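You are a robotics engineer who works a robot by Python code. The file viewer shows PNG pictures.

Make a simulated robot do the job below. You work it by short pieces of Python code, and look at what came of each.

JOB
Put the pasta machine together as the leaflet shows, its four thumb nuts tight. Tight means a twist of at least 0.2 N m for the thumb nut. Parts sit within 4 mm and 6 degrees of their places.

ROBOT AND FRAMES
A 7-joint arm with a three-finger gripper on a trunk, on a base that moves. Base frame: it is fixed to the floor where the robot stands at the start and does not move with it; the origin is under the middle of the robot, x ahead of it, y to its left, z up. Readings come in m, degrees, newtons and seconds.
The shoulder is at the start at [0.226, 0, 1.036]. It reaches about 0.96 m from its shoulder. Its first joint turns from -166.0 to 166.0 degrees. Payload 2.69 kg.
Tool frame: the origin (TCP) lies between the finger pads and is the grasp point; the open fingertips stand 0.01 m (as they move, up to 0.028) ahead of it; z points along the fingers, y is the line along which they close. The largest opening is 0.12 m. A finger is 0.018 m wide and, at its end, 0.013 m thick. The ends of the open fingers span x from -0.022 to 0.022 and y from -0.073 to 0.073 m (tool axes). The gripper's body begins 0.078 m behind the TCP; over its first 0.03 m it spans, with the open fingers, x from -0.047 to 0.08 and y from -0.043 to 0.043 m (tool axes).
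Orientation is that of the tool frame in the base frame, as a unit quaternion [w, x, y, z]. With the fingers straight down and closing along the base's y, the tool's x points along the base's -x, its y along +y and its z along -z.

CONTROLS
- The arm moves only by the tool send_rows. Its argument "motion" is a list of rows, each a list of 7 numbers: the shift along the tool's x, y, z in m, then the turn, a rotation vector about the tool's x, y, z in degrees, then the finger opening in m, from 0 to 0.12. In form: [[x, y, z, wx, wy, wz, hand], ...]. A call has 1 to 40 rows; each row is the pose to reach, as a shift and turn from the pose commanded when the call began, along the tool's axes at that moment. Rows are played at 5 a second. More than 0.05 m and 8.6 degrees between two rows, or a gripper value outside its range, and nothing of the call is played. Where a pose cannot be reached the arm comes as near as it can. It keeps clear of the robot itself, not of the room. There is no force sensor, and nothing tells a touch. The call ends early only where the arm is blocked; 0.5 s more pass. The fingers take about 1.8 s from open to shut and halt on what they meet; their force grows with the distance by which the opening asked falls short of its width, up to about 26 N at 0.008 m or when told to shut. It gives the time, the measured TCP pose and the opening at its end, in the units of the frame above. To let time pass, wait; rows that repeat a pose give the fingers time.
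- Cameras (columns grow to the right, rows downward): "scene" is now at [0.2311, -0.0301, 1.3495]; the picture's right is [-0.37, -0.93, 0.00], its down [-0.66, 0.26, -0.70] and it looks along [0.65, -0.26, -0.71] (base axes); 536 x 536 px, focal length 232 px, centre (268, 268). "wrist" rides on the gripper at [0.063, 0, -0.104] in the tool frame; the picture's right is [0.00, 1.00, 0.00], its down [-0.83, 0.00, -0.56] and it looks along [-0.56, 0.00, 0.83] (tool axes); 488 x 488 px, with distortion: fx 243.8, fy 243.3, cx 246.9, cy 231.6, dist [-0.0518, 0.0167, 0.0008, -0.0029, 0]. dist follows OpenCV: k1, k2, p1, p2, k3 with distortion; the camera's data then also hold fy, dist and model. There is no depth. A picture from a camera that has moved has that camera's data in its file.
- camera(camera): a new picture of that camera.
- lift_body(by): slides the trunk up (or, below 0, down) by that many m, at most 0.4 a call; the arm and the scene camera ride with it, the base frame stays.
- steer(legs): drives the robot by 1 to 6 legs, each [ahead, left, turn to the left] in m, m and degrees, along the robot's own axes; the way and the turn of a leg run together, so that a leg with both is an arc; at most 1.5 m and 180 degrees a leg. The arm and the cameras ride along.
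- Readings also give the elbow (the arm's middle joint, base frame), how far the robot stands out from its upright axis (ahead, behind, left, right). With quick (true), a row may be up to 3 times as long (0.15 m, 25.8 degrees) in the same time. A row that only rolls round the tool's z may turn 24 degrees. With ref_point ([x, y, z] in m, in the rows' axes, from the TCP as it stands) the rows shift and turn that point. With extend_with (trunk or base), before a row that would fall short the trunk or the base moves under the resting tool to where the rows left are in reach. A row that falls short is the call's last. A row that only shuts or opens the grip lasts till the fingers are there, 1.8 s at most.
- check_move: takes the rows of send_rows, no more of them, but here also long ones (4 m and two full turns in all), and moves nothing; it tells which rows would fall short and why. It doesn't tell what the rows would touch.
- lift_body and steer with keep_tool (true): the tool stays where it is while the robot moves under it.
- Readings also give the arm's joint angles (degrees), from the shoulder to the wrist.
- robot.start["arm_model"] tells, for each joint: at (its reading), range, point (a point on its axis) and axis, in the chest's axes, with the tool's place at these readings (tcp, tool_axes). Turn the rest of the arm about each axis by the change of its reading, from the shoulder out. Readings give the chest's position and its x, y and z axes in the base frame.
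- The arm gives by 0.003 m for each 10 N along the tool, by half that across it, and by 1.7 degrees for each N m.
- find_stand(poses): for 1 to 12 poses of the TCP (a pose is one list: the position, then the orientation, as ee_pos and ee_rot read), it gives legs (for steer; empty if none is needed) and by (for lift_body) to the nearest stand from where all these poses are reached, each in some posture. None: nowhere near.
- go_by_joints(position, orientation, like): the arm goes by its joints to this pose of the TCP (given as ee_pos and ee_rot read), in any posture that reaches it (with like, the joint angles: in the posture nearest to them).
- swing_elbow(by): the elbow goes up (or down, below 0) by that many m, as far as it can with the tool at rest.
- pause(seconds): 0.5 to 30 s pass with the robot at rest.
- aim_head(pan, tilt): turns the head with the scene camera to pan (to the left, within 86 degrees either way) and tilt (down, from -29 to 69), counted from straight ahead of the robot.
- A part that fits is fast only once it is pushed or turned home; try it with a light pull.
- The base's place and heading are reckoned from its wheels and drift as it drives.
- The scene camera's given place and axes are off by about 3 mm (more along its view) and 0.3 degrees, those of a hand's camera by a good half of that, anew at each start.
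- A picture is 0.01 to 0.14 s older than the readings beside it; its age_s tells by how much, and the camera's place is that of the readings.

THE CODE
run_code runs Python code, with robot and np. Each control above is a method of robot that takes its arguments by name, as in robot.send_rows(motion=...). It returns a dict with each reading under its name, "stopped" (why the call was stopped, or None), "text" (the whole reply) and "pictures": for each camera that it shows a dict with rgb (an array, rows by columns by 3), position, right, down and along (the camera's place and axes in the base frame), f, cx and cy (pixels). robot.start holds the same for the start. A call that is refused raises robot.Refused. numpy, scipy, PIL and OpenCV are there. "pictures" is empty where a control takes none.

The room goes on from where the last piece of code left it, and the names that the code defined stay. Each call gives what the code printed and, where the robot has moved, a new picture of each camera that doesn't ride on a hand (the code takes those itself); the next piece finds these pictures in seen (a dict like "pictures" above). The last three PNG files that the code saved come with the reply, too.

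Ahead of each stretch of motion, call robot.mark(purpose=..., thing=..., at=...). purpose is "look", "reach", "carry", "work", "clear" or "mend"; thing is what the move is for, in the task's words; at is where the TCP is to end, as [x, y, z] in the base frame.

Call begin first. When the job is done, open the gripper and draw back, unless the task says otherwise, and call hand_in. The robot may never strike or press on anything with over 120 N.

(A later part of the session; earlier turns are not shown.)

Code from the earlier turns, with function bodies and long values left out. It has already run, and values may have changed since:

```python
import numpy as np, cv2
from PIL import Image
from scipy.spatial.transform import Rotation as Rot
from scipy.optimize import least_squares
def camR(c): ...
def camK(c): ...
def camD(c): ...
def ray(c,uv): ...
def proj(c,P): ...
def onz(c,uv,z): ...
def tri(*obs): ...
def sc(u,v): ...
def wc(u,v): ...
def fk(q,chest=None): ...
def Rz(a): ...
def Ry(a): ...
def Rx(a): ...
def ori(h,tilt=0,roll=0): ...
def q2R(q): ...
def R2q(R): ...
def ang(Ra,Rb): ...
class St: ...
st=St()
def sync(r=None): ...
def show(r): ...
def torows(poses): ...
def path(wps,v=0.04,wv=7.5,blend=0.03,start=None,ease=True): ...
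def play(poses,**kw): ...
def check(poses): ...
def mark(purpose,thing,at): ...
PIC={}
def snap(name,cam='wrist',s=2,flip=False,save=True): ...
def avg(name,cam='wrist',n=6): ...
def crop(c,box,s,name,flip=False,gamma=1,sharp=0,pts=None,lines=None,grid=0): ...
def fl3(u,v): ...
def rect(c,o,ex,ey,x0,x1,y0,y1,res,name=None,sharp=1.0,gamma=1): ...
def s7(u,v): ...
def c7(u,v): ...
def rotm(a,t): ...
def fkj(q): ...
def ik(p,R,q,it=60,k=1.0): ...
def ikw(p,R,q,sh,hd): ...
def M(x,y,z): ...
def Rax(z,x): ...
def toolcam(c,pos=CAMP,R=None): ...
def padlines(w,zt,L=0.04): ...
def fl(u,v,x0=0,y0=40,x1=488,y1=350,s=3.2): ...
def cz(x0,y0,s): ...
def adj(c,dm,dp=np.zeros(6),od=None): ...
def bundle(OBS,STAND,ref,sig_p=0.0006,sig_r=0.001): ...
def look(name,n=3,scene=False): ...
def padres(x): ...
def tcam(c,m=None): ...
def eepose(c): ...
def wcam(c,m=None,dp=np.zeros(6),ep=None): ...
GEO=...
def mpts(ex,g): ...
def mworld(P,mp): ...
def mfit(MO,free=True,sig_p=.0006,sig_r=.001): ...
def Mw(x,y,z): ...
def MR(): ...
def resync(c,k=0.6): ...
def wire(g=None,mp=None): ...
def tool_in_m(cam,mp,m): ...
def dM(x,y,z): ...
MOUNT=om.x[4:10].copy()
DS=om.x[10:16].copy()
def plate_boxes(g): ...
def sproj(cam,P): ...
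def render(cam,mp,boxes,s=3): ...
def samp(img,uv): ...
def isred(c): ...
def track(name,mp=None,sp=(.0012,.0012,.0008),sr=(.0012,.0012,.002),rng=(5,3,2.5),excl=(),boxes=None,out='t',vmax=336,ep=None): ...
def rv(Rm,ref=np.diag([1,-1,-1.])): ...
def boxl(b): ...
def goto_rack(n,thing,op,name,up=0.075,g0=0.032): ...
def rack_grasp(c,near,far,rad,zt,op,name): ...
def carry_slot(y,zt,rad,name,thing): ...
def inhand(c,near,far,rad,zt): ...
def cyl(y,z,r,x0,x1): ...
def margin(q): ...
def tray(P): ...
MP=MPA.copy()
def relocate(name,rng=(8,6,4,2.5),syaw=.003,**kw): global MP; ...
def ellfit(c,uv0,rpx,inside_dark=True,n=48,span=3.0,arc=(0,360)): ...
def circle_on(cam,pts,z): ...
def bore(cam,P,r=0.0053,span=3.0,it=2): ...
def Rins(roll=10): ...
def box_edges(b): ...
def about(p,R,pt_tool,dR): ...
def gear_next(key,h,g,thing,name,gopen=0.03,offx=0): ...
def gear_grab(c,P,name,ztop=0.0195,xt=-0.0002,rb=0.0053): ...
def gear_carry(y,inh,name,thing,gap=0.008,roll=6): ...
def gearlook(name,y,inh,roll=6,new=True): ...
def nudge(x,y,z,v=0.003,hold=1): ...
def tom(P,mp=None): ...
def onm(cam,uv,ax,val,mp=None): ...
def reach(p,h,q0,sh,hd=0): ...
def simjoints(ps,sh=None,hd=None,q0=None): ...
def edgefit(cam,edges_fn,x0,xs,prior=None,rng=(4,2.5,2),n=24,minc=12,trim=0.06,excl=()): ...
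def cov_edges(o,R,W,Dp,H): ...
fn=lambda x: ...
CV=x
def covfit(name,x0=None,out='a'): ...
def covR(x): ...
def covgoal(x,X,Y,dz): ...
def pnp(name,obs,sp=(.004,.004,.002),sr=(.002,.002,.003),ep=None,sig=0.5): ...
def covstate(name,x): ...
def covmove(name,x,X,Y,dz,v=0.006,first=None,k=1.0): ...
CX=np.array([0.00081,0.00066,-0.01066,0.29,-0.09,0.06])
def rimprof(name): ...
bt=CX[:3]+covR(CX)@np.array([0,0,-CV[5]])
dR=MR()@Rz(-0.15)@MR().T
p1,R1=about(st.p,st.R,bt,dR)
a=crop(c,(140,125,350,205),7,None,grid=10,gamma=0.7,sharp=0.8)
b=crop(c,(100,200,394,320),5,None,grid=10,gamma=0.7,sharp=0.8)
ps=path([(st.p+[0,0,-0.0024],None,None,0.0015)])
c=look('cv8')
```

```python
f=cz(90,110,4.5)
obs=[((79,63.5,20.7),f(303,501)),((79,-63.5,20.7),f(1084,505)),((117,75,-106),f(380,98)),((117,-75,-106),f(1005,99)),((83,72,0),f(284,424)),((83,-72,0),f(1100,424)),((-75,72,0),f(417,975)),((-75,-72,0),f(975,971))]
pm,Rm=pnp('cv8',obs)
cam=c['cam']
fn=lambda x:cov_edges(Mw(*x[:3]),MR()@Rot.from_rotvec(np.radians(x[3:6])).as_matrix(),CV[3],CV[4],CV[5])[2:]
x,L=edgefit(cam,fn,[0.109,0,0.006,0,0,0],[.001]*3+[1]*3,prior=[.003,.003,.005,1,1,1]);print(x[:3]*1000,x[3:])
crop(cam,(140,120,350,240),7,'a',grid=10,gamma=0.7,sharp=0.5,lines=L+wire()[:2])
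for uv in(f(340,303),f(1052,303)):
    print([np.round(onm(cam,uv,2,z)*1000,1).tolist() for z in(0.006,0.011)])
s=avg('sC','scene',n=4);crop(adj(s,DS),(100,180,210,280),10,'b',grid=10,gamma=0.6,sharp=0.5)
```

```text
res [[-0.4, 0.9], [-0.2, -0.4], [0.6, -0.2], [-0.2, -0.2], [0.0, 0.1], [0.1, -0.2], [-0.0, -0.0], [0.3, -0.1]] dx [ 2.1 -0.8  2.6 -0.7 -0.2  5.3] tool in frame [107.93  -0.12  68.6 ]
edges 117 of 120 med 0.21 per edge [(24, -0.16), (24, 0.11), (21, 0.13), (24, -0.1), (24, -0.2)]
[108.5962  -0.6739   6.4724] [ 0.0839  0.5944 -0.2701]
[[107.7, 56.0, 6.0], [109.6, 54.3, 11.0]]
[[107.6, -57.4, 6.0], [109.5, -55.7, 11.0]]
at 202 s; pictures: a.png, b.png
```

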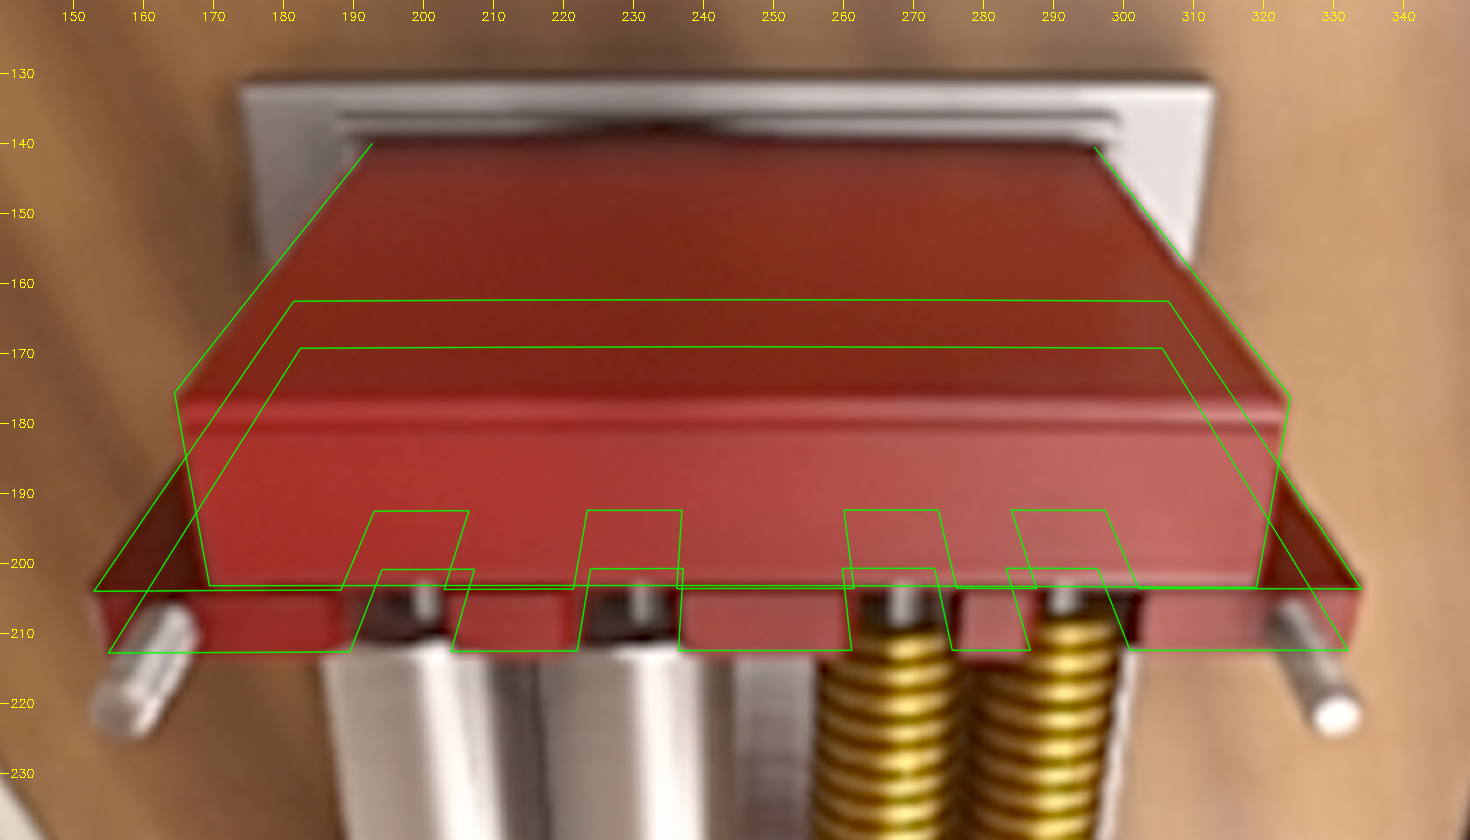

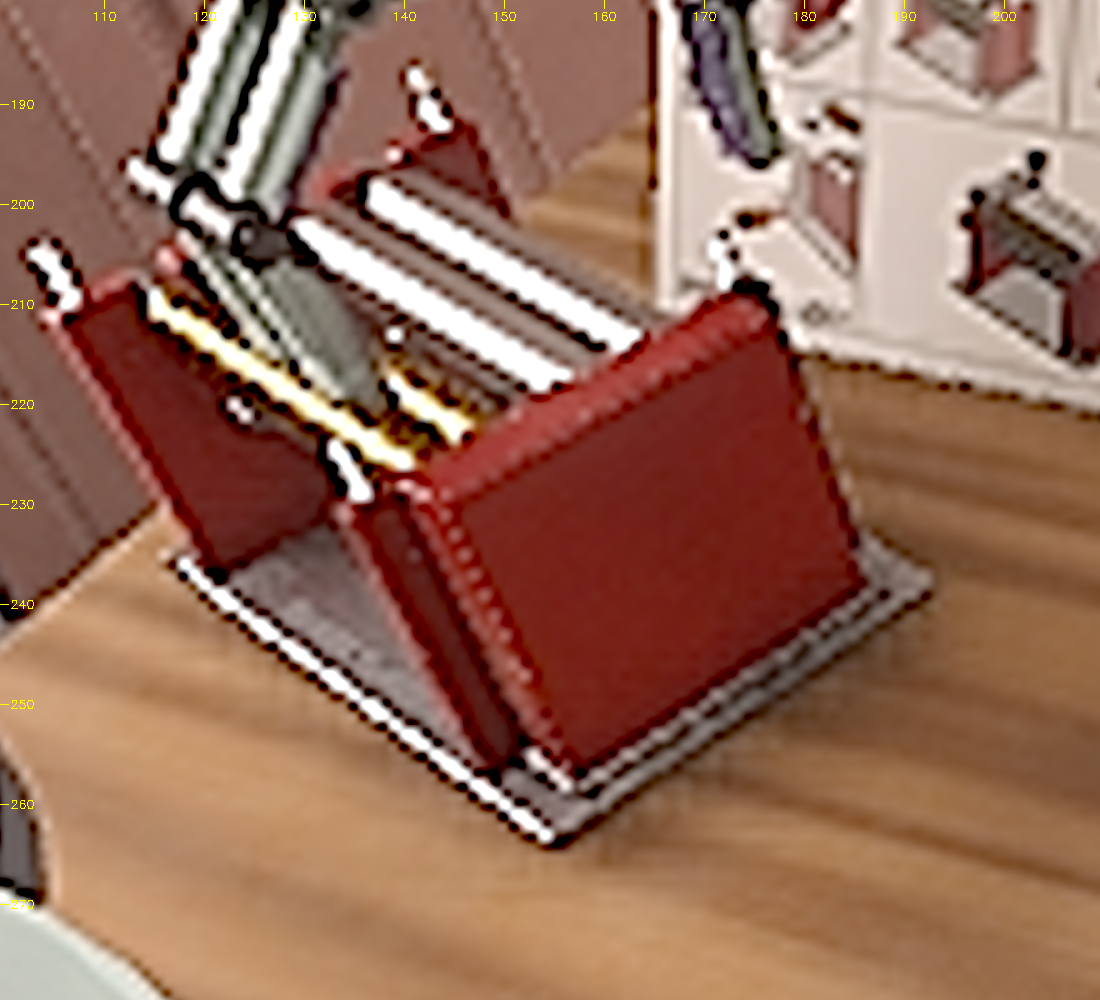

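```python
c1=wcam(PIC['cv1']);c2=wcam(PIC['cv2']);f=cz(140,130,6);g=cz(90,110,4.5)
def holes(cam,u1,u2,L=0.127):
    from scipy.optimize import brentq
    z=brentq(lambda z:np.linalg.norm(onz(cam,u1,z)-onz(cam,u2,z))-L,0.8,0.9);a,b=onz(cam,u1,z),onz(cam,u2,z);print(a,b,(a+b)/2,np.degrees(np.arctan2(*(a-b)[[1,0]])));return a,b
h2=holes(c1,f(476,683),f(1119,683));h1=holes(c1,f(490,886),f(1072,884));holes(c2,g(568,875),g(1072,870))
u=np.array([np.cos(np.radians(-10)),np.sin(np.radians(-10)),0]);w=np.array([-u[1],u[0],0]);o=(h1[0]+h1[1])/2
a=rect(c2,o-w*0.004,-u,np.array([0,0,-1.]),-0.085,0.085,-0.005,0.03,0.000125,gamma=0.7)
b=rect(c2,o,-u,-w,-0.085,0.085,-0.015,0.025,0.000125,gamma=0.9)
o2=(h2[0]+h2[1])/2
d=rect(c1,o2-w*0.004,-u,np.array([0,0,-1.]),-0.085,0.085,-0.005,0.03,0.000125,gamma=0.7)
e=rect(c1,o2,-u,-w,-0.085,0.085,-0.015,0.025,0.000125,gamma=0.9)
im=np.vstack([a,b,d,e]).copy()
for k in('y1','y2','y3','y4'): x=int((0.085-GEO[k])/0.000125);cv2.line(im,(x,0),(x,im.shape[0]),(0,255,0),1)
Image.fromarray(im).save('a.png')
```

```text
[ 0.8037 -0.7063  0.8449] [ 0.6786 -0.6842  0.8449] [ 0.7412 -0.6952  0.8449] -10.025693719842824
[ 0.8136 -0.6525  0.8455] [ 0.6885 -0.6306  0.8455] [ 0.751  -0.6416  0.8455] -9.925027165372569
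[ 0.8121 -0.6523  0.8459] [ 0.6871 -0.6299  0.8459] [ 0.7496 -0.6411  0.8459] -10.157448804052205
at 202 s; pictures: a.png
```

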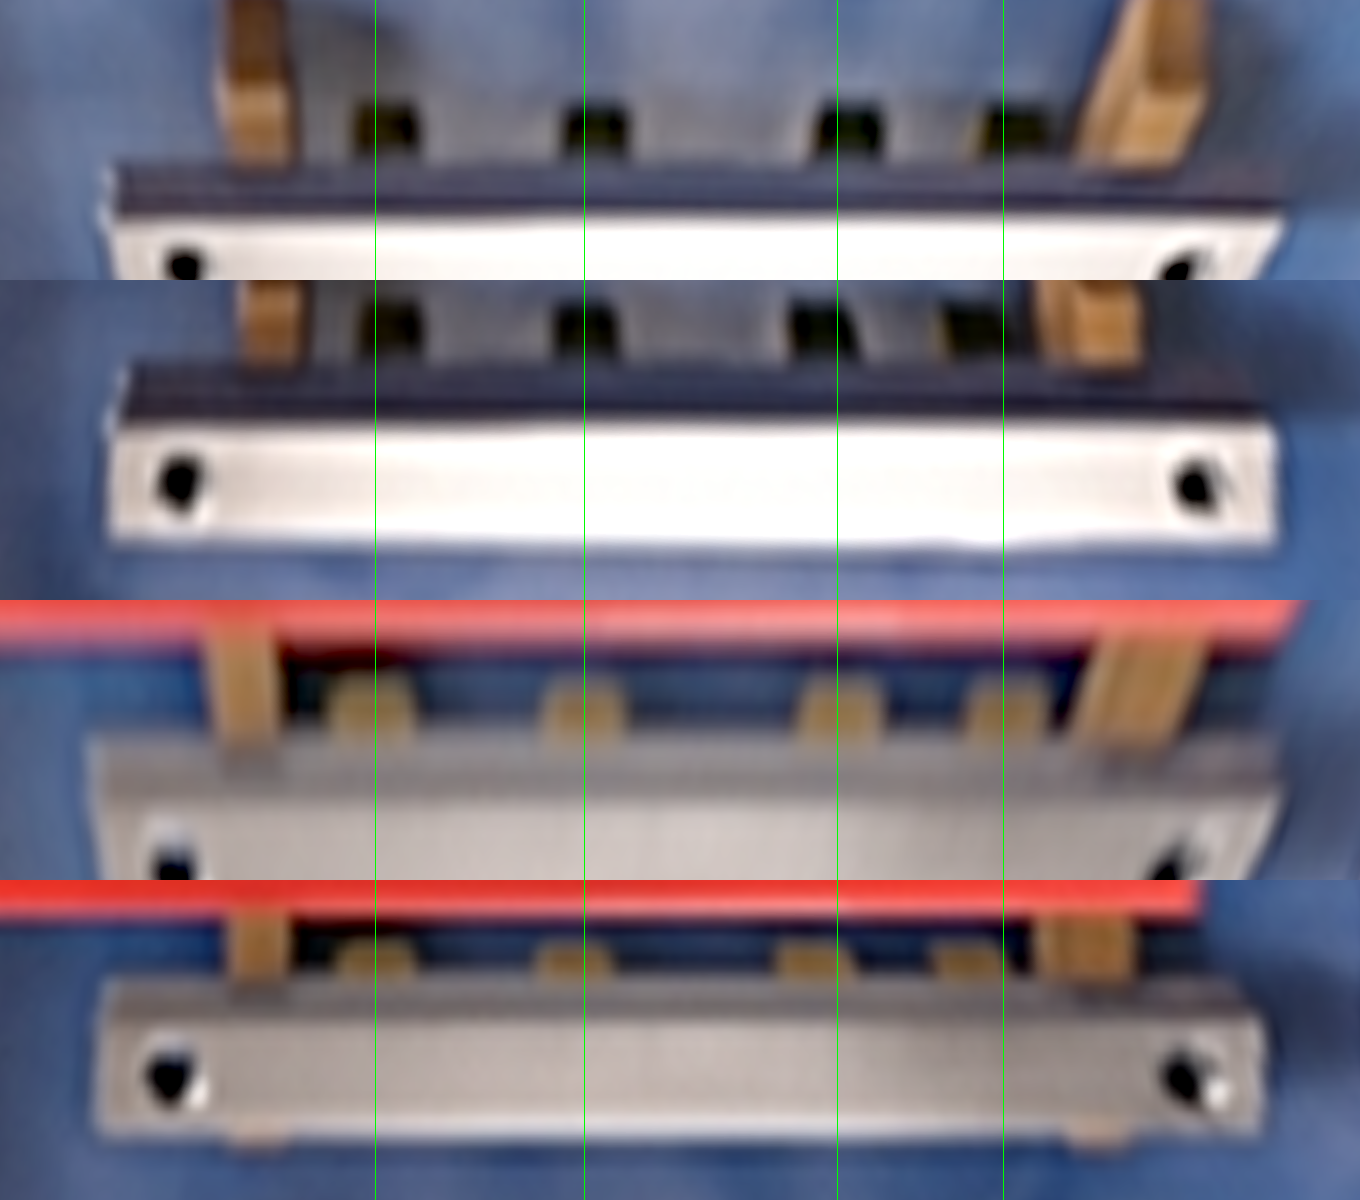

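```python
BAR={'1':np.array([0.7505,-0.6415,0.847]),'2':np.array([0.7412,-0.6952,0.847])}
DRV=np.array([0.137,0.135,0]);Rb_=ori(-10)
tgt=np.r_[BAR['1'][:2],0.935]
mark('reach','clamp bar',np.r_[BAR['1'][:2],0.87])
ps=path([(st.p+dM(0.09,0,0.005),ori(50),0.10,0.04),(tgt-DRV,Rb_,0.03,0.045)],blend=0.05);print(len(ps))
r=check(ps)
if 'every row is in reach' in r['text']:
    r=play(ps)
    r=robot.steer(legs=[[0.1377,0.1343,0]]);sync(r);show(r);print(r['text'])
    c=look('b1a');crop(wcam(c),(0,0,488,350),3,'a',grid=20,gamma=0.9)
```

```text
19
every row is in reach
t 206.6 stopped None pos [ 0.6149 -0.7751  0.9348] err mm [ 1.4  1.4 -0.2] rot err [-0.22  0.13 -0.1 ] w 0.0296 q [-6.0, 106.9, 87.0, 89.0, -107.1, -92.9, -73.5] elbow [0.5436, -0.4213, 1.1403]
t 208.4 stopped None pos [ 0.7478 -0.6414  0.9361] err mm [0. 0. 0.] rot err [0. 0. 0.] w 0.0296 q [-6.0, 107.0, 87.0, 89.1, -107.0, -93.0, -73.5] elbow [0.6766, -0.2884, 1.1407]
time: 208.4
ee_pos: [0.7478, -0.6414, 0.9361]
ee_rot: [0.0, 0.088, 0.996, -0.001]
gripper_width: 0.0296
joint angles: [-6.0, 107.0, 87.0, 89.1, -107.0, -93.0, -73.5]
elbow: [0.6766, -0.2884, 1.1407]
trunk travel left (down, up): [-0.611, 0.002]
robot x, y, heading: [0.1038, -0.2936, 0.2]
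stands out: [0.691, 0.306, 0.306, 0.399]
chest position: [0.2302, -0.2904, 1.0338]
chest axes: [[1.0, 0.0054, 0.0005], [-0.0054, 1.0, 0.0002], [-0.0005, -0.0002, 1.0]]
head pan, tilt: [8.0, 47.9]
b1a cam-in-cmd [-1.6  0.1  1.9] [ 1.5  0.5 -4.1] cam-in-read [-1.6  0.1  1.9] [ 1.5  0.5 -4.1]
at 208 s; pictures: scene, a.png
```

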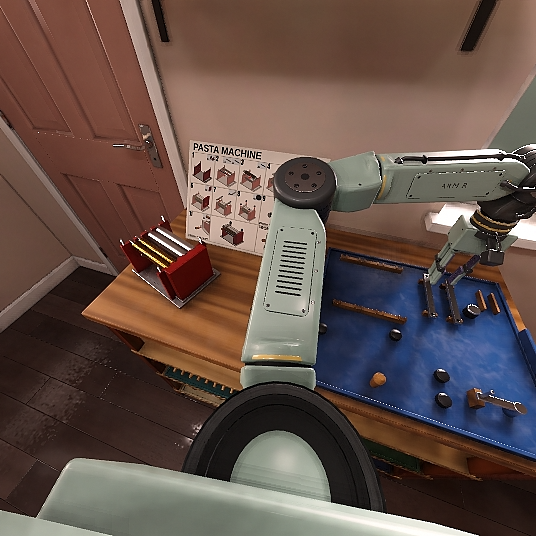

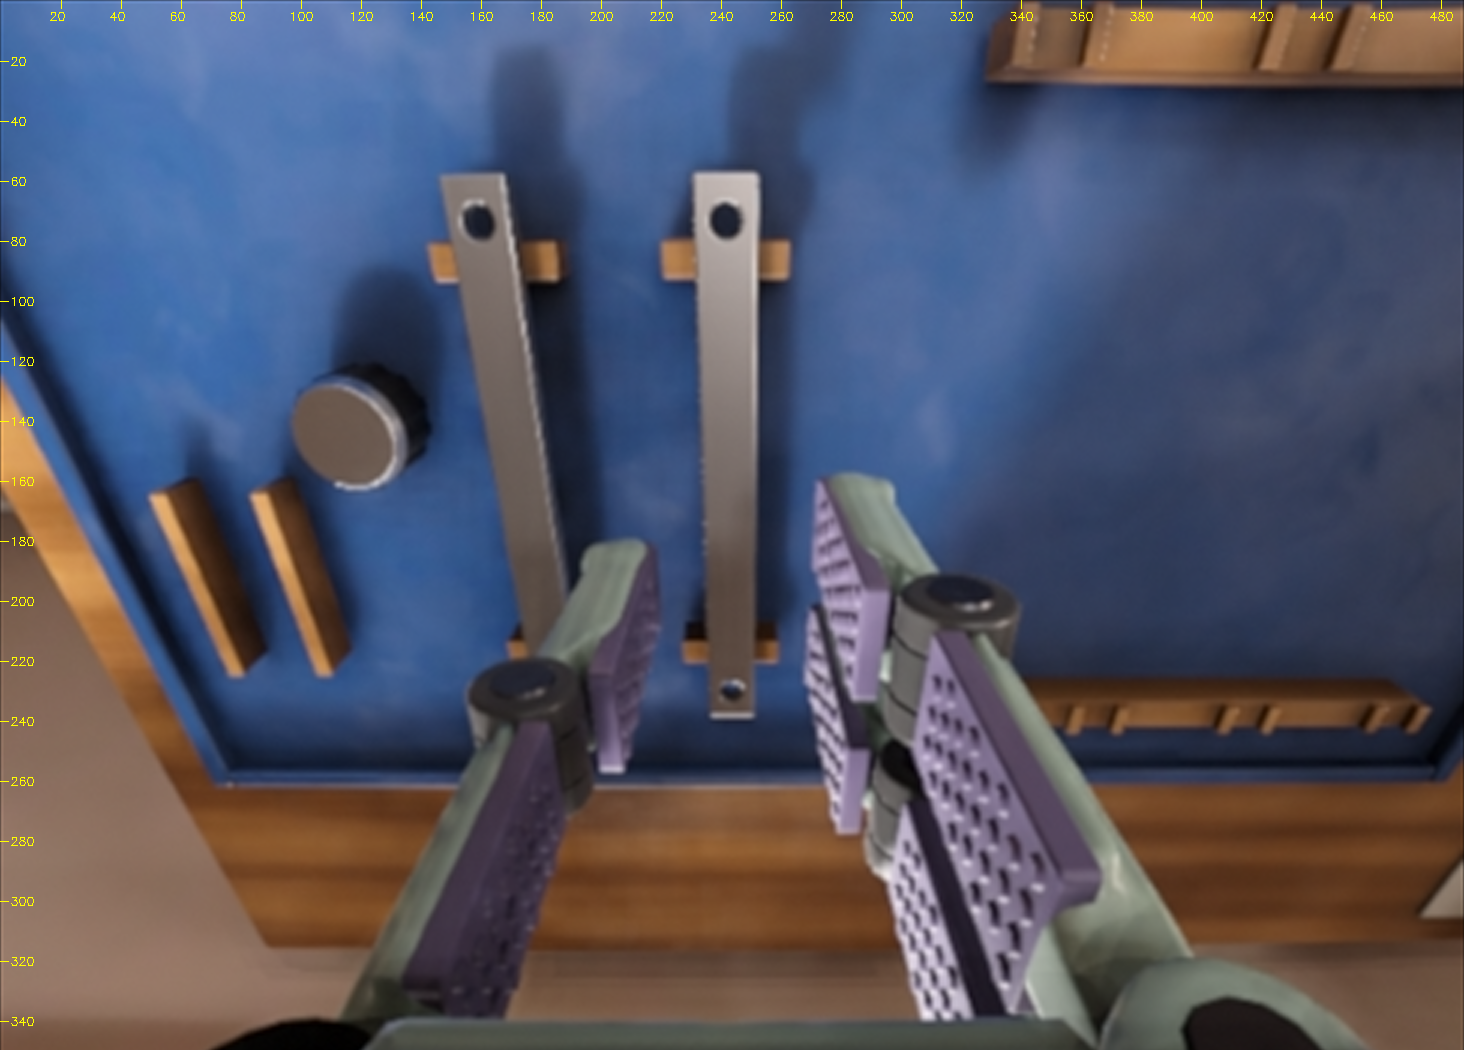

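```python
cam=wcam(c)
def barfit(cam,u1,u2,z=0.847):
    for i in range(2):
        a,ra,ma=bore(cam,onz(cam,u1,z),r=0.0036,span=2);b,rb,mb=bore(cam,onz(cam,u2,z),r=0.0036,span=2)
        ua,ub=proj(cam,[a,b]);a,b=holes(cam,ua,ub);z=a[2];print(ra,ma,rb,mb)
    return a,b
a,b=barfit(cam,(241.7,73),(243.8,229.8))
def bar_edges(o,R,W=0.014,L=0.146):
    C=lambda a,b:o+R@np.array([a,b,0]);return [(C(-L/2,-W/2),C(L/2,-W/2)),(C(-L/2,W/2),C(L/2,W/2)),(C(-L/2,-W/2),C(-L/2,W/2)),(C(L/2,-W/2),C(L/2,W/2))]
m=(a+b)/2
x,L=edgefit(cam,lambda x:bar_edges(np.array([x[0],x[1],m[2]]),Rz(x[2]),x[3],x[4]),[m[0],m[1],-10,0.014,0.146],[.001,.001,1,.001,.001]);print(x,m);B1=x;ZB=m[2]
crop(cam,(190,45,300,250),5,'a',grid=10,gamma=0.9,lines=L,pts=[a,b])
```

```text
[ 0.6865 -0.6314  0.8462] [ 0.8116 -0.6535  0.8462] [ 0.7491 -0.6425  0.8462] 169.9813968296211
0.0034882486502208184 0.07880284368247739 0.002913231994316246 0.2007945584173319
[ 0.6865 -0.6314  0.8462] [ 0.8116 -0.6535  0.8462] [ 0.7491 -0.6425  0.8462] 169.98205829373572
0.0035031991932411148 0.0797592955202014 0.0029244055414030913 0.19932706928737232
edges 96 of 96 med 0.03 per edge [(24, -0.02), (24, -0.02), (24, -0.0), (24, -0.0)]
[  0.7493  -0.6425 -10.1498   0.0142   0.146 ] [ 0.7491 -0.6425  0.8462]
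at 208 s; pictures: a.png
```

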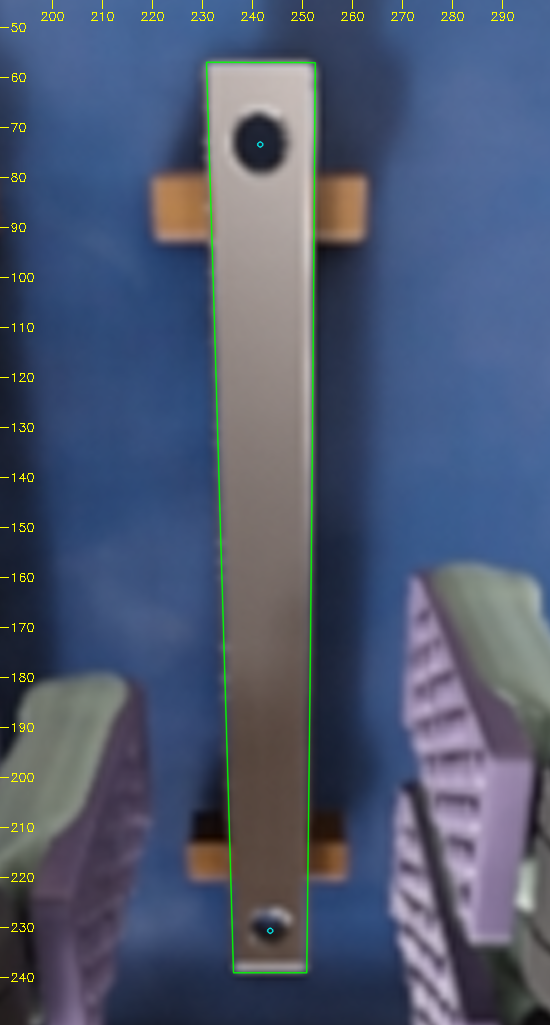

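```python
def bar_grab(c,P,h,name,zt=0.0225):
    ep=eepose(c);t=(P-ep[0])@ep[1];d=t-np.array([0,0.0007,zt]);print('move',d*1000)
    dR=ori(h)@ep[1].T;Rg=Rot.from_rotvec(Rot.from_matrix(dR).as_rotvec()*0.7).as_matrix()@st.R
    dw=np.array(P)+[0,0,zt]-ori(h)@np.array([0,0.0007,0])-ep[0];tg=st.p+dw
    ps=path([(st.p+dw*[1,1,0.7],Rg,0.026,0.02),(tg,None,0.026,0.008)],blend=0.005)
    r=play(ps+ps[-1:]+[(tg,Rg,0.0)]);return look(name)
def barin(name,x0=None,out='a'):
    tc=tcam(PIC[name]);x0=np.array([0,0.0007,0.0225,0,0,0]) if x0 is None else x0
    def fn(x):
        R=Rot.from_rotvec(np.radians(x[3:6])).as_matrix();C=lambda a,b:x[:3]+R@np.array([a,b,0]);W=0.0071;L=0.073
        return [(C(0.026,-W),C(L,-W)),(C(0.026,W),C(L,W)),(C(-L,-W),C(-0.05,-W)),(C(-L,W),C(-0.05,W)),(C(L,-W),C(L,W)),(C(-L,-W),C(-L,W))]
    x,L=edgefit(tc,fn,x0,[.001]*3+[1]*3,prior=[.003,.002,.002,0.5,0.6,2],rng=(4,2.5,2));print('bar in tool',x[:3]*1000,x[3:])
    if out:
        a=crop(tc,(205,45,285,165),8,None,grid=10,gamma=0.8,lines=L);b=crop(tc,(205,190,285,310),8,None,grid=10,gamma=0.8,lines=L);Image.fromarray(np.hstack([a,b])).save(out+'.png')
    return x
c=bar_grab(c,np.array([B1[0],B1[1],ZB]),-10.1,'b1b');BX=barin('b1b')
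```

```text
move [-0.9267 -1.9287 66.5565]
t 211.2 stopped None pos [ 0.7486 -0.6435  0.8685] err mm [ 0.3  0.2 -1. ] rot err [ 0.01  0.12 -0.04] w 0.0141 q [-5.7, 102.3, 91.5, 91.7, -102.3, -88.1, -75.2] elbow [0.6823, -0.2897, 1.11]
b1b cam-in-cmd [-0.5  0.2  0.8] [ 1.5  1.5 -4.4] cam-in-read [-0.  -0.1 -0.1] [ 1.3 -0.5 -5.1]
edges 144 of 144 med 0.13 per edge [(24, -0.04), (24, 0.02), (24, -0.21), (24, 0.36), (24, -0.0), (24, -0.03)]
bar in tool [-0.3981  0.5609 22.4406] [-0.1009 -0.3582  0.2876]
at 211 s; pictures: scene, a.png
```

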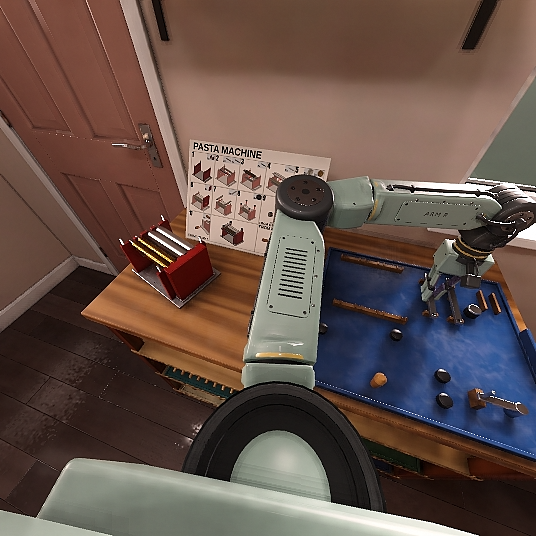

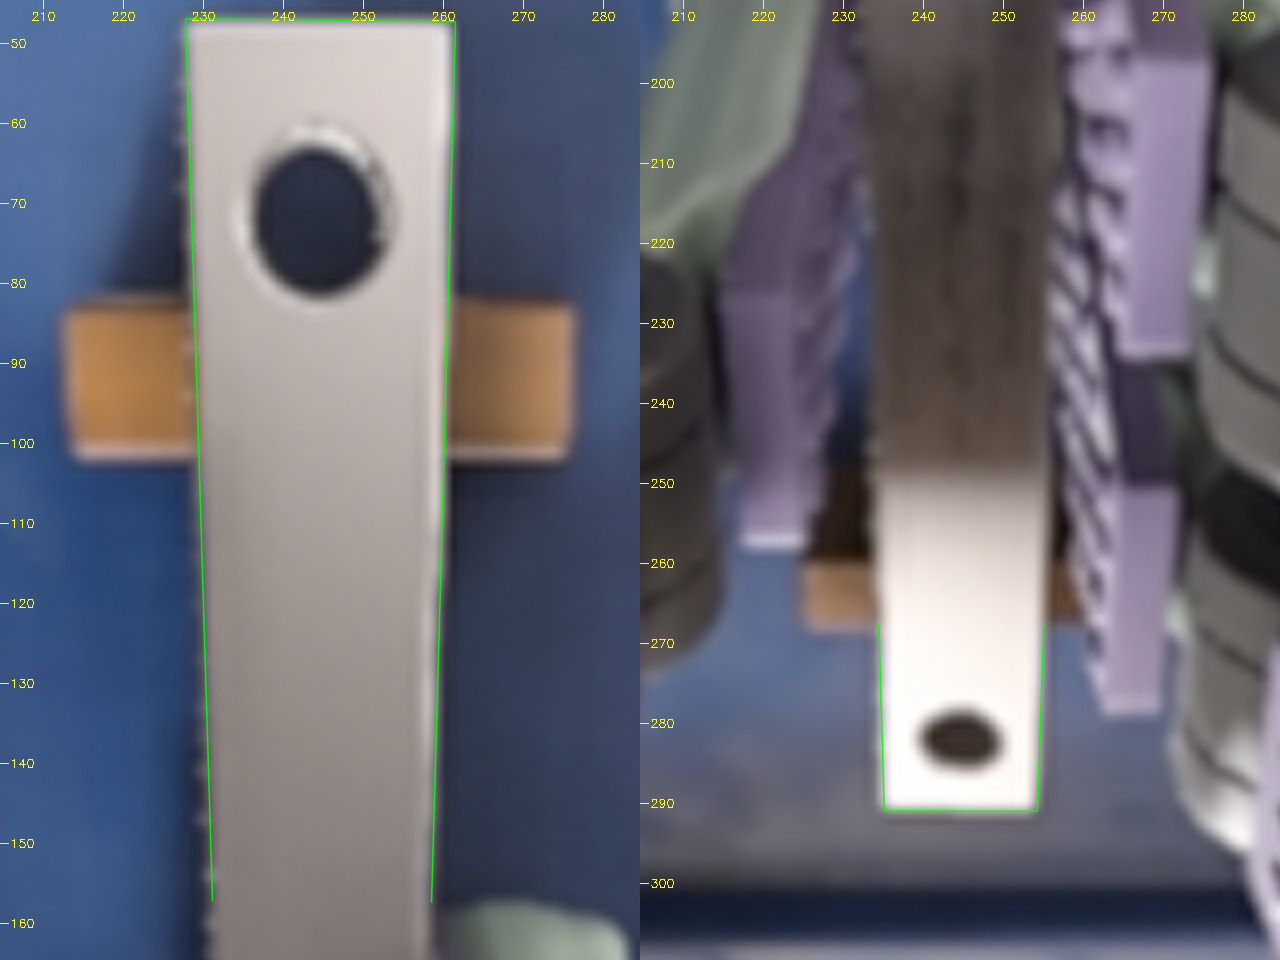

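```python
MPB=MP.copy();MP=MP+np.array([-0.003,0,-0.001,-0.003])
def barR(x): return Rot.from_rotvec(np.radians(x[3:6])).as_matrix()
RBAR=Rax([0,0,-1],[0,-1,0])   # bar axes in the frame: x to the front, z down
def bargoal(x,X,ztop,Y=0):
    Rm=RBAR@barR(x).T;return np.array([X,Y,ztop])-Rm@x[:3],Rm
def bar_carry(x,X,name):
    pm,Rm=bargoal(x,X,0.0367);Rt=MR()@Rm;tgt=Mw(*pm);p0=st.p.copy()
    mark('carry','clamp bar',Mw(*bargoal(x,X,0.012)[0]))
    ps=path([(p0+[0,0,0.03],None,None,0.015),(p0+[-0.02,0.10,0.125],None,None,0.04),(tgt+dM(0.05,0,0.018),Rt,None,0.045),(tgt+dM(0.008,0,0.01),Rt,None,0.02),(tgt,Rt,None,0.008)],blend=0.03);print(len(ps))
    r=check(ps)
    if 'every row is in reach' in r['text']:
        r=play(ps+ps[-1:]*2);return look(name)
c=bar_carry(BX,0.079,'b1c');BX=barin('b1c',BX,'b')
crop(wcam(c),(0,0,488,350),3,'a',grid=20,gamma=0.7,lines=wire())
```

```text
21
every row is in reach
t 215.9 stopped None pos [ 0.7091 -0.0075  0.9906] err mm [ 1.3 -0.  -0.5] rot err [-0.08  0.11  0.17] w 0.0141 q [-89.3, 104.5, 73.1, 101.5, -108.1, -103.5, 12.0] elbow [0.3688, 0.0545, 1.1321]
b1c cam-in-cmd [-0.8 -0.5  0.6] [-0.   0.6 -7.1] cam-in-read [ 0.4 -1.1  0.2] [-2.2 -0.4 -4.2]
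edges 138 of 144 med 0.14 per edge [(24, -0.03), (24, 0.02), (19, -0.55), (23, 0.19), (24, -0.02), (24, -0.02)]
bar in tool [-0.3476  0.4048 22.8484] [-0.1337 -0.73    0.3303]
at 216 s; pictures: scene, b.png, a.png
```

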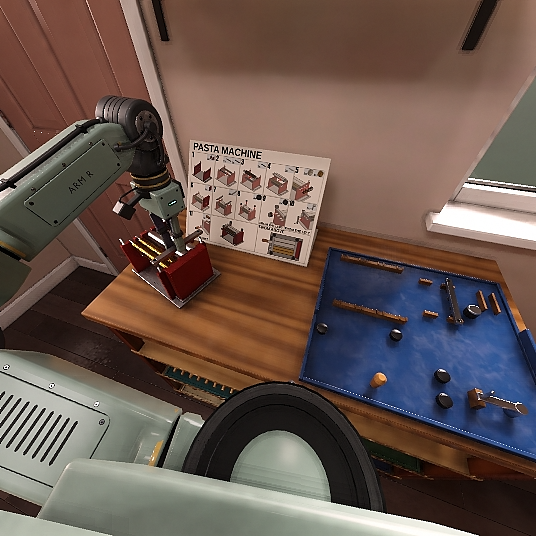

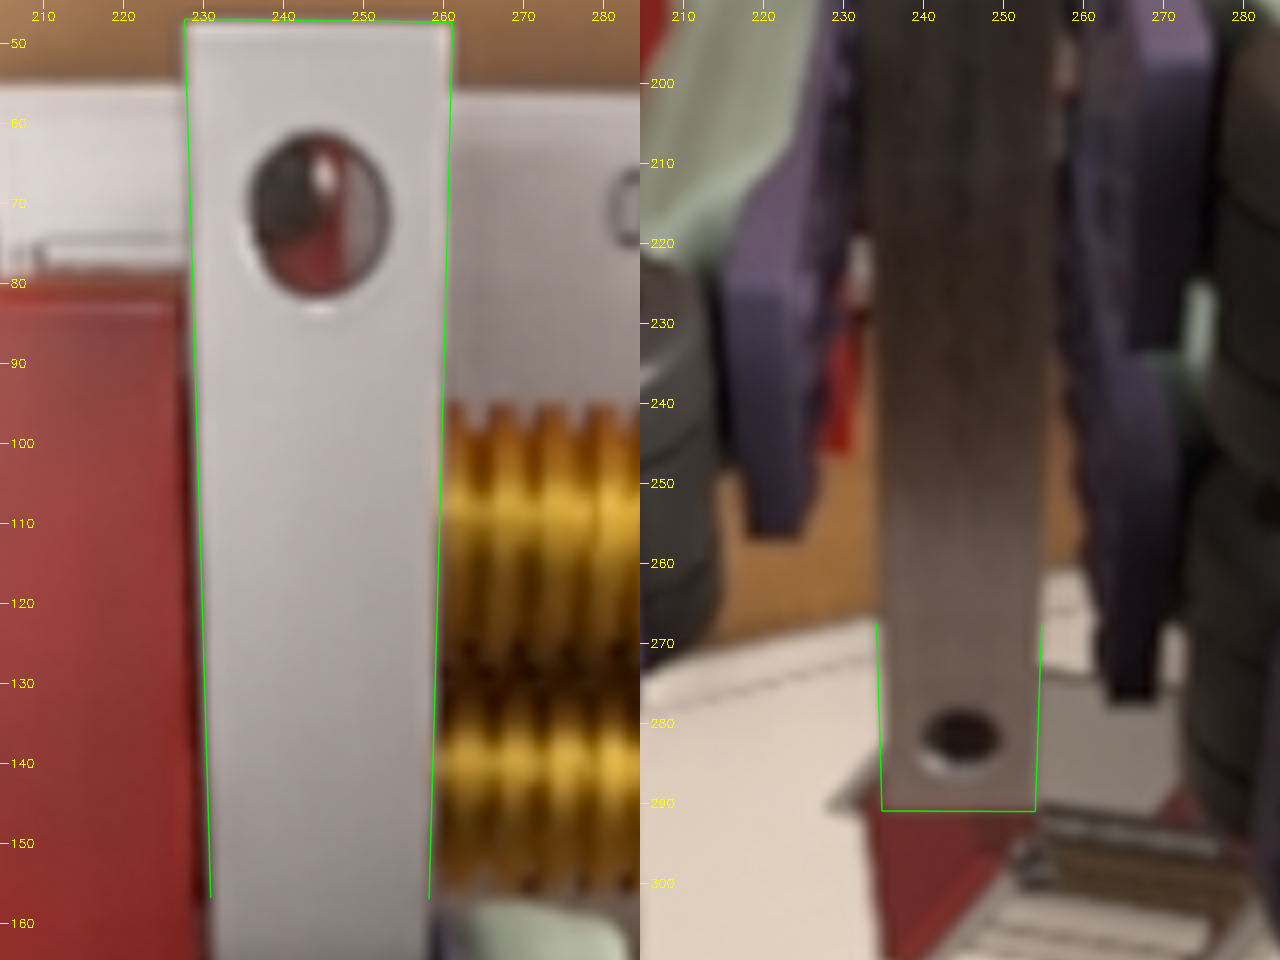

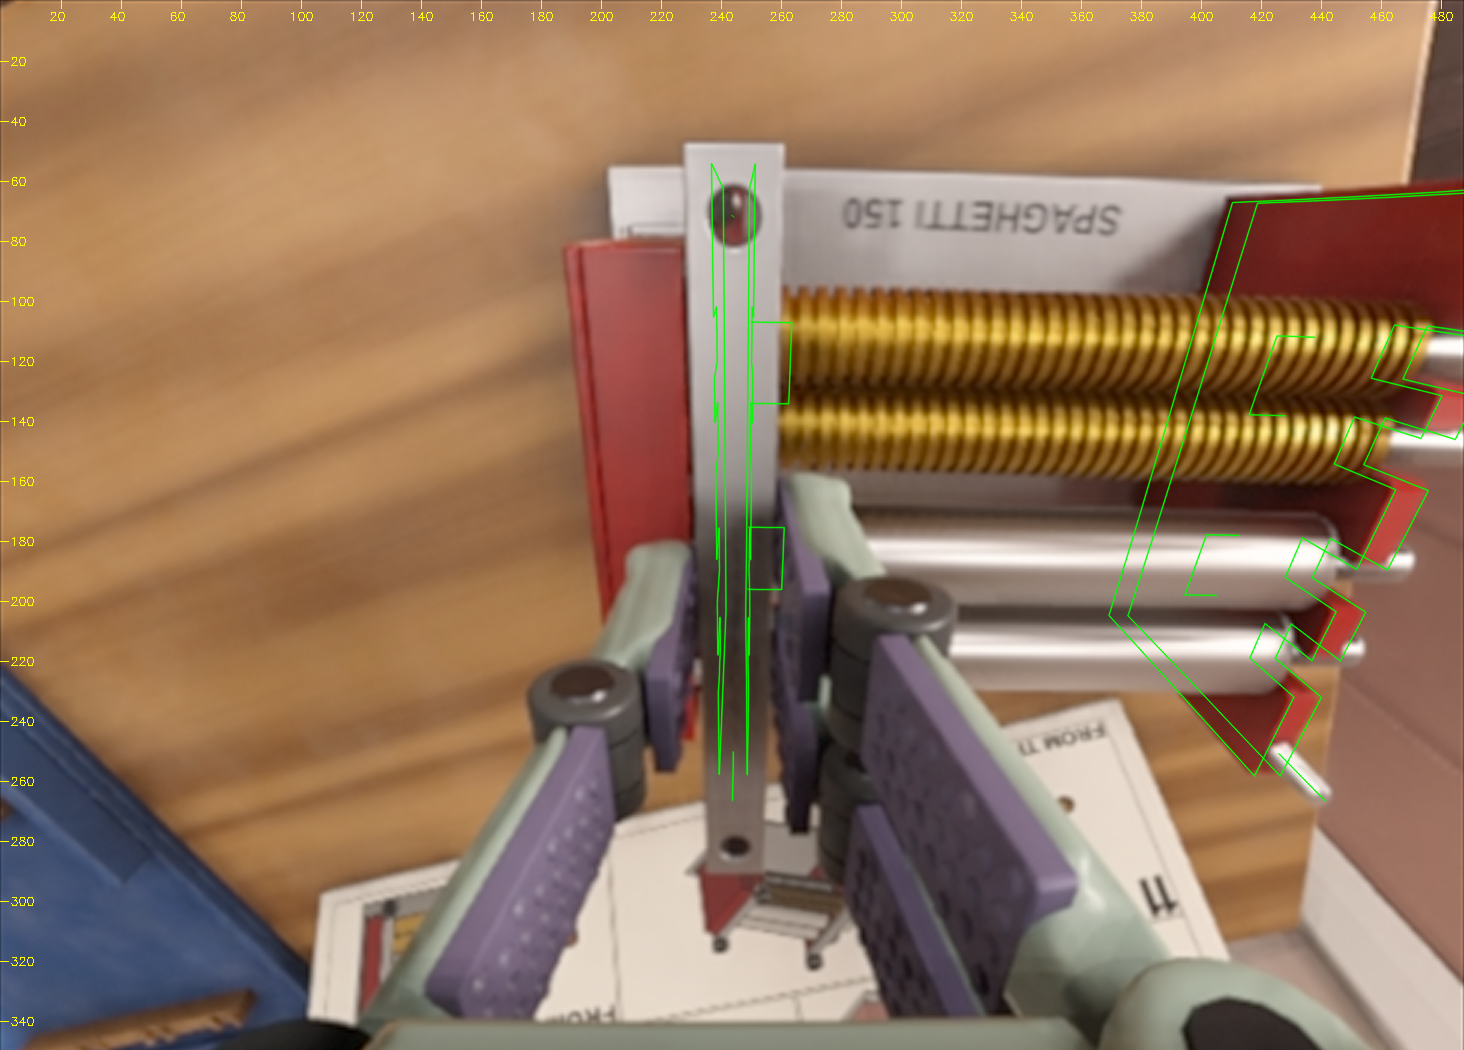

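```python
def framefit(name,E,pts=(),sp=(.004,.004,.002),sr=(.002,.002,.01),rng=(6,4,2.5,2),n=20,minc=12,excl=(),sig=0.35,out='a',box=(0,0,488,350),s=3,ep=None,x0=None):
    c=PIC[name];ep=ep or eepose(c);img=c['f32'];x=np.zeros(6) if x0 is None else np.array(x0)
    u=np.linspace(.04,.96,n)[:,None];E=[(np.array(a)*.001,np.array(b)*.001) for a,b in E]
    P=mworld(np.vstack([a+(b-a)*u for a,b in E]),MP);T=np.vstack([np.repeat([MR()@(b-a)/np.linalg.norm(b-a)],n,0) for a,b in E])
    PP=mworld(np.array([o[0] for o in pts])*.001,MP) if len(pts) else None;UU=np.array([o[1] for o in pts],float)
    for R_ in rng:
        cam=wcam(c,None,x,ep);uv=proj(cam,P);tg=proj(cam,P+T*1e-4)-uv;tg/=np.linalg.norm(tg,axis=1)[:,None];nn=np.c_[-tg[:,1],tg[:,0]]
        ts=np.arange(-R_-1,R_+1.01,0.2);I=[];D=[]
        for i in range(len(P)):
            if not(4<uv[i,0]<483 and 4<uv[i,1]<336) or any(e[0]<uv[i,0]<e[2] and e[1]<uv[i,1]<e[3] for e in excl): continue
            pr=np.mean([samp(img,uv[i]+tg[i]*k+nn[i]*ts[:,None]) for k in(-0.7,0,0.7)],0);g=np.linalg.norm(pr[10:]-pr[:-10],axis=1);j=g.argmax()
            if g[j]<minc or j in(0,len(g)-1): continue
            k=0.5*(g[j-1]-g[j+1])/(g[j-1]-2*g[j]+g[j+1]-1e-9);I.append(i);D.append(ts[j+5]+k*.2)
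        I=np.array(I);tgt=uv[I]+nn[I]*np.array(D)[:,None]
        def f(x):
            cam=wcam(c,None,x,ep);r=((proj(cam,P[I])-tgt)*nn[I]).sum(1);s_=0.6 if R_<4 else 1.5;r=np.sign(r)*s_*np.sqrt(np.log1p((r/s_)**2))/1.2
            return np.r_[r,((proj(cam,PP)-UU)/sig).ravel() if PP is not None else [],x[:3]/sp,x[3:]/sr]
        o=least_squares(f,x,x_scale=[.001]*6);x=o.x
    cam=wcam(c,None,x,ep);r=((proj(cam,P[I])-tgt)*nn[I]).sum(1);pm,Rm=tool_in_m(cam,MP,MOUNT);c['cam']=cam;c['pm']=pm;c['Rm']=Rm;c['dx']=x
    print(name,'per edge',[(int((I//n==k).sum()),round(float(np.median(r[I//n==k])),2)) if (I//n==k).any() else None for k in range(len(E))],'pts',np.round(proj(cam,PP)-UU,1).tolist() if PP is not None else '','\n dx',np.round(x*1000,1),'sd',np.round(np.sqrt(np.diag(np.linalg.inv(o.jac.T@o.jac)))*1000,1),'tool',np.round(pm*1000,2))
    if out: crop(cam,box,s,out,grid=20,gamma=0.7,lines=[mworld(np.linspace(a,b,8),MP) for a,b in E],pts=PP)
    return pm,Rm
def barstate(name,x):
    c=PIC[name];R=c['Rm']@barR(x);o=c['pm']+c['Rm']@x[:3];hf,hr=[o+R@np.array([k*0.0635,0,0.006]) for k in(1,-1)]
    print('hole bottoms: front',np.round(hf*1000,2),'rear',np.round(hr*1000,2),'rot',np.round(np.degrees(Rot.from_matrix(R@RBAR.T).as_rotvec()),2));return hf,hr
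cam=wcam(c);P,rr,m=bore(cam,onz(cam,(240.7,68.8),Mw(0,0,0.0207)[2]),r=0.003,span=1.5);print(proj(cam,P),rr,m)
EB=[((-70,-75,-106),(55,-75,-106)),((117,-75,-106),(117,-62,-106)),((-75,-72,-106),(-75,-72,-45)),((-75,-72,-106),(-75,-56,-106)),((-75,72,-45),(-75,72,0)),((-83,45,0),(-83,57,0)),((-83,-13,0),(-83,5,0)),((-83,19,0),(-83,31,0))]
f=cz(205,45,8)
pm,Rm=framefit('b1c',EB,[((79,-63.5,20.7),f(288,194)),((-79,63.5,20.7),(440,263.7))])
barstate('b1c',BX)
```

```text
[[241.2525  69.0509]] 0.0028167496020448843 0.19544222292309069
b1c per edge [(20, -0.52), (20, 0.15), (20, -0.29), (20, 0.01), (20, -1.29), (19, 0.91), (19, 1.59), (17, 1.13)] pts [[0.3, -0.2], [0.6, 1.0]] 
 dx [ 1.5  0.6  0.7 -2.5 -1.  -2.9] sd [0.2 0.2 0.3 1.3 1.5 1.2] tool [77.52  1.64 59.36]
hole bottoms: front [ 77.13 -61.57  30.  ] rear [77.34 65.42 31.02] rot [ 0.46 -0.13 -0.09]
at 216 s; pictures: a.png
```

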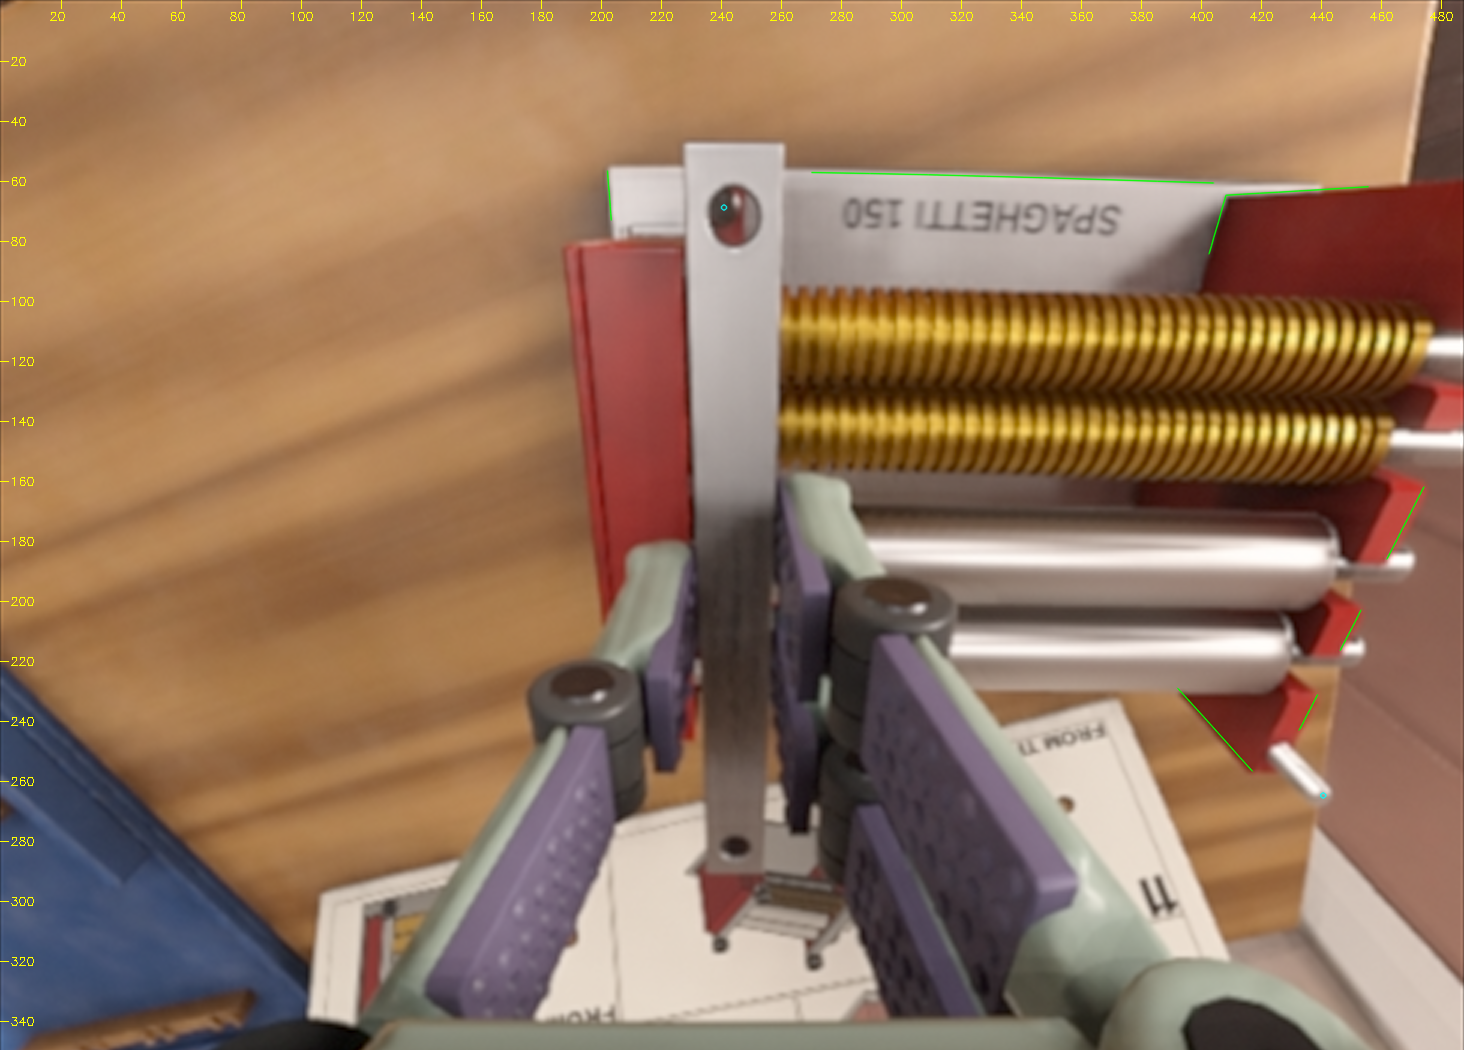

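```python
cam=c['cam']
x,L=edgefit(cam,lambda x:[(Mw(x[0],-0.05,0.006),Mw(x[1],0.02,0.006))],[0.1085,0.1085],[.001,.001]);print('cover edge X',x*1000)
nudge(1.8,-1.95,-7.3,v=0.003,hold=2)
c=look('b1d')
a=crop(c,(220,45,270,95),16,None,grid=5,gamma=0.7,sharp=0.5);b=crop(c,(220,250,270,300),16,None,grid=5,gamma=0.7,sharp=0.5);Image.fromarray(np.hstack([a,b])).save('b.png')
pm,Rm=framefit('b1d',EB,x0=PIC['b1c']['dx'],out=None);barstate('b1d',BX)
```

```text
edges 19 of 24 med 0.76 per edge [(19, -0.03)]
cover edge X [105.0658 110.1335]
t 217.2 stopped None pos [ 0.7056 -0.0088  0.9821] err mm [ 0.3 -0.7 -1.7] rot err [-0.08  0.11  0.17] w 0.0141 q [-90.0, 104.4, 73.8, 102.6, -108.0, -102.5, 11.9] elbow [0.3643, 0.0578, 1.1332]
b1d cam-in-cmd [-0.7  0.7  2.2] [ 0.2  0.8 -6.6] cam-in-read [0.  1.1 0.6] [-2.  -0.2 -3.6]
b1d per edge [(20, -0.03), (20, 0.43), (20, 0.17), (20, -0.84), (20, -0.4), (20, 0.12), (15, 0.25), (18, -0.04)] pts  
 dx [ 3.2 -0.  -0.4 -0.1  0.2  6.8] sd [0.5 0.4 0.3 1.9 1.9 2.4] tool [78.92  1.16 49.58]
hole bottoms: front [ 79.09 -62.12  20.36] rear [78.1  64.87 21.09] rot [ 0.33 -0.05  0.45]
at 217 s; pictures: scene, b.png
```

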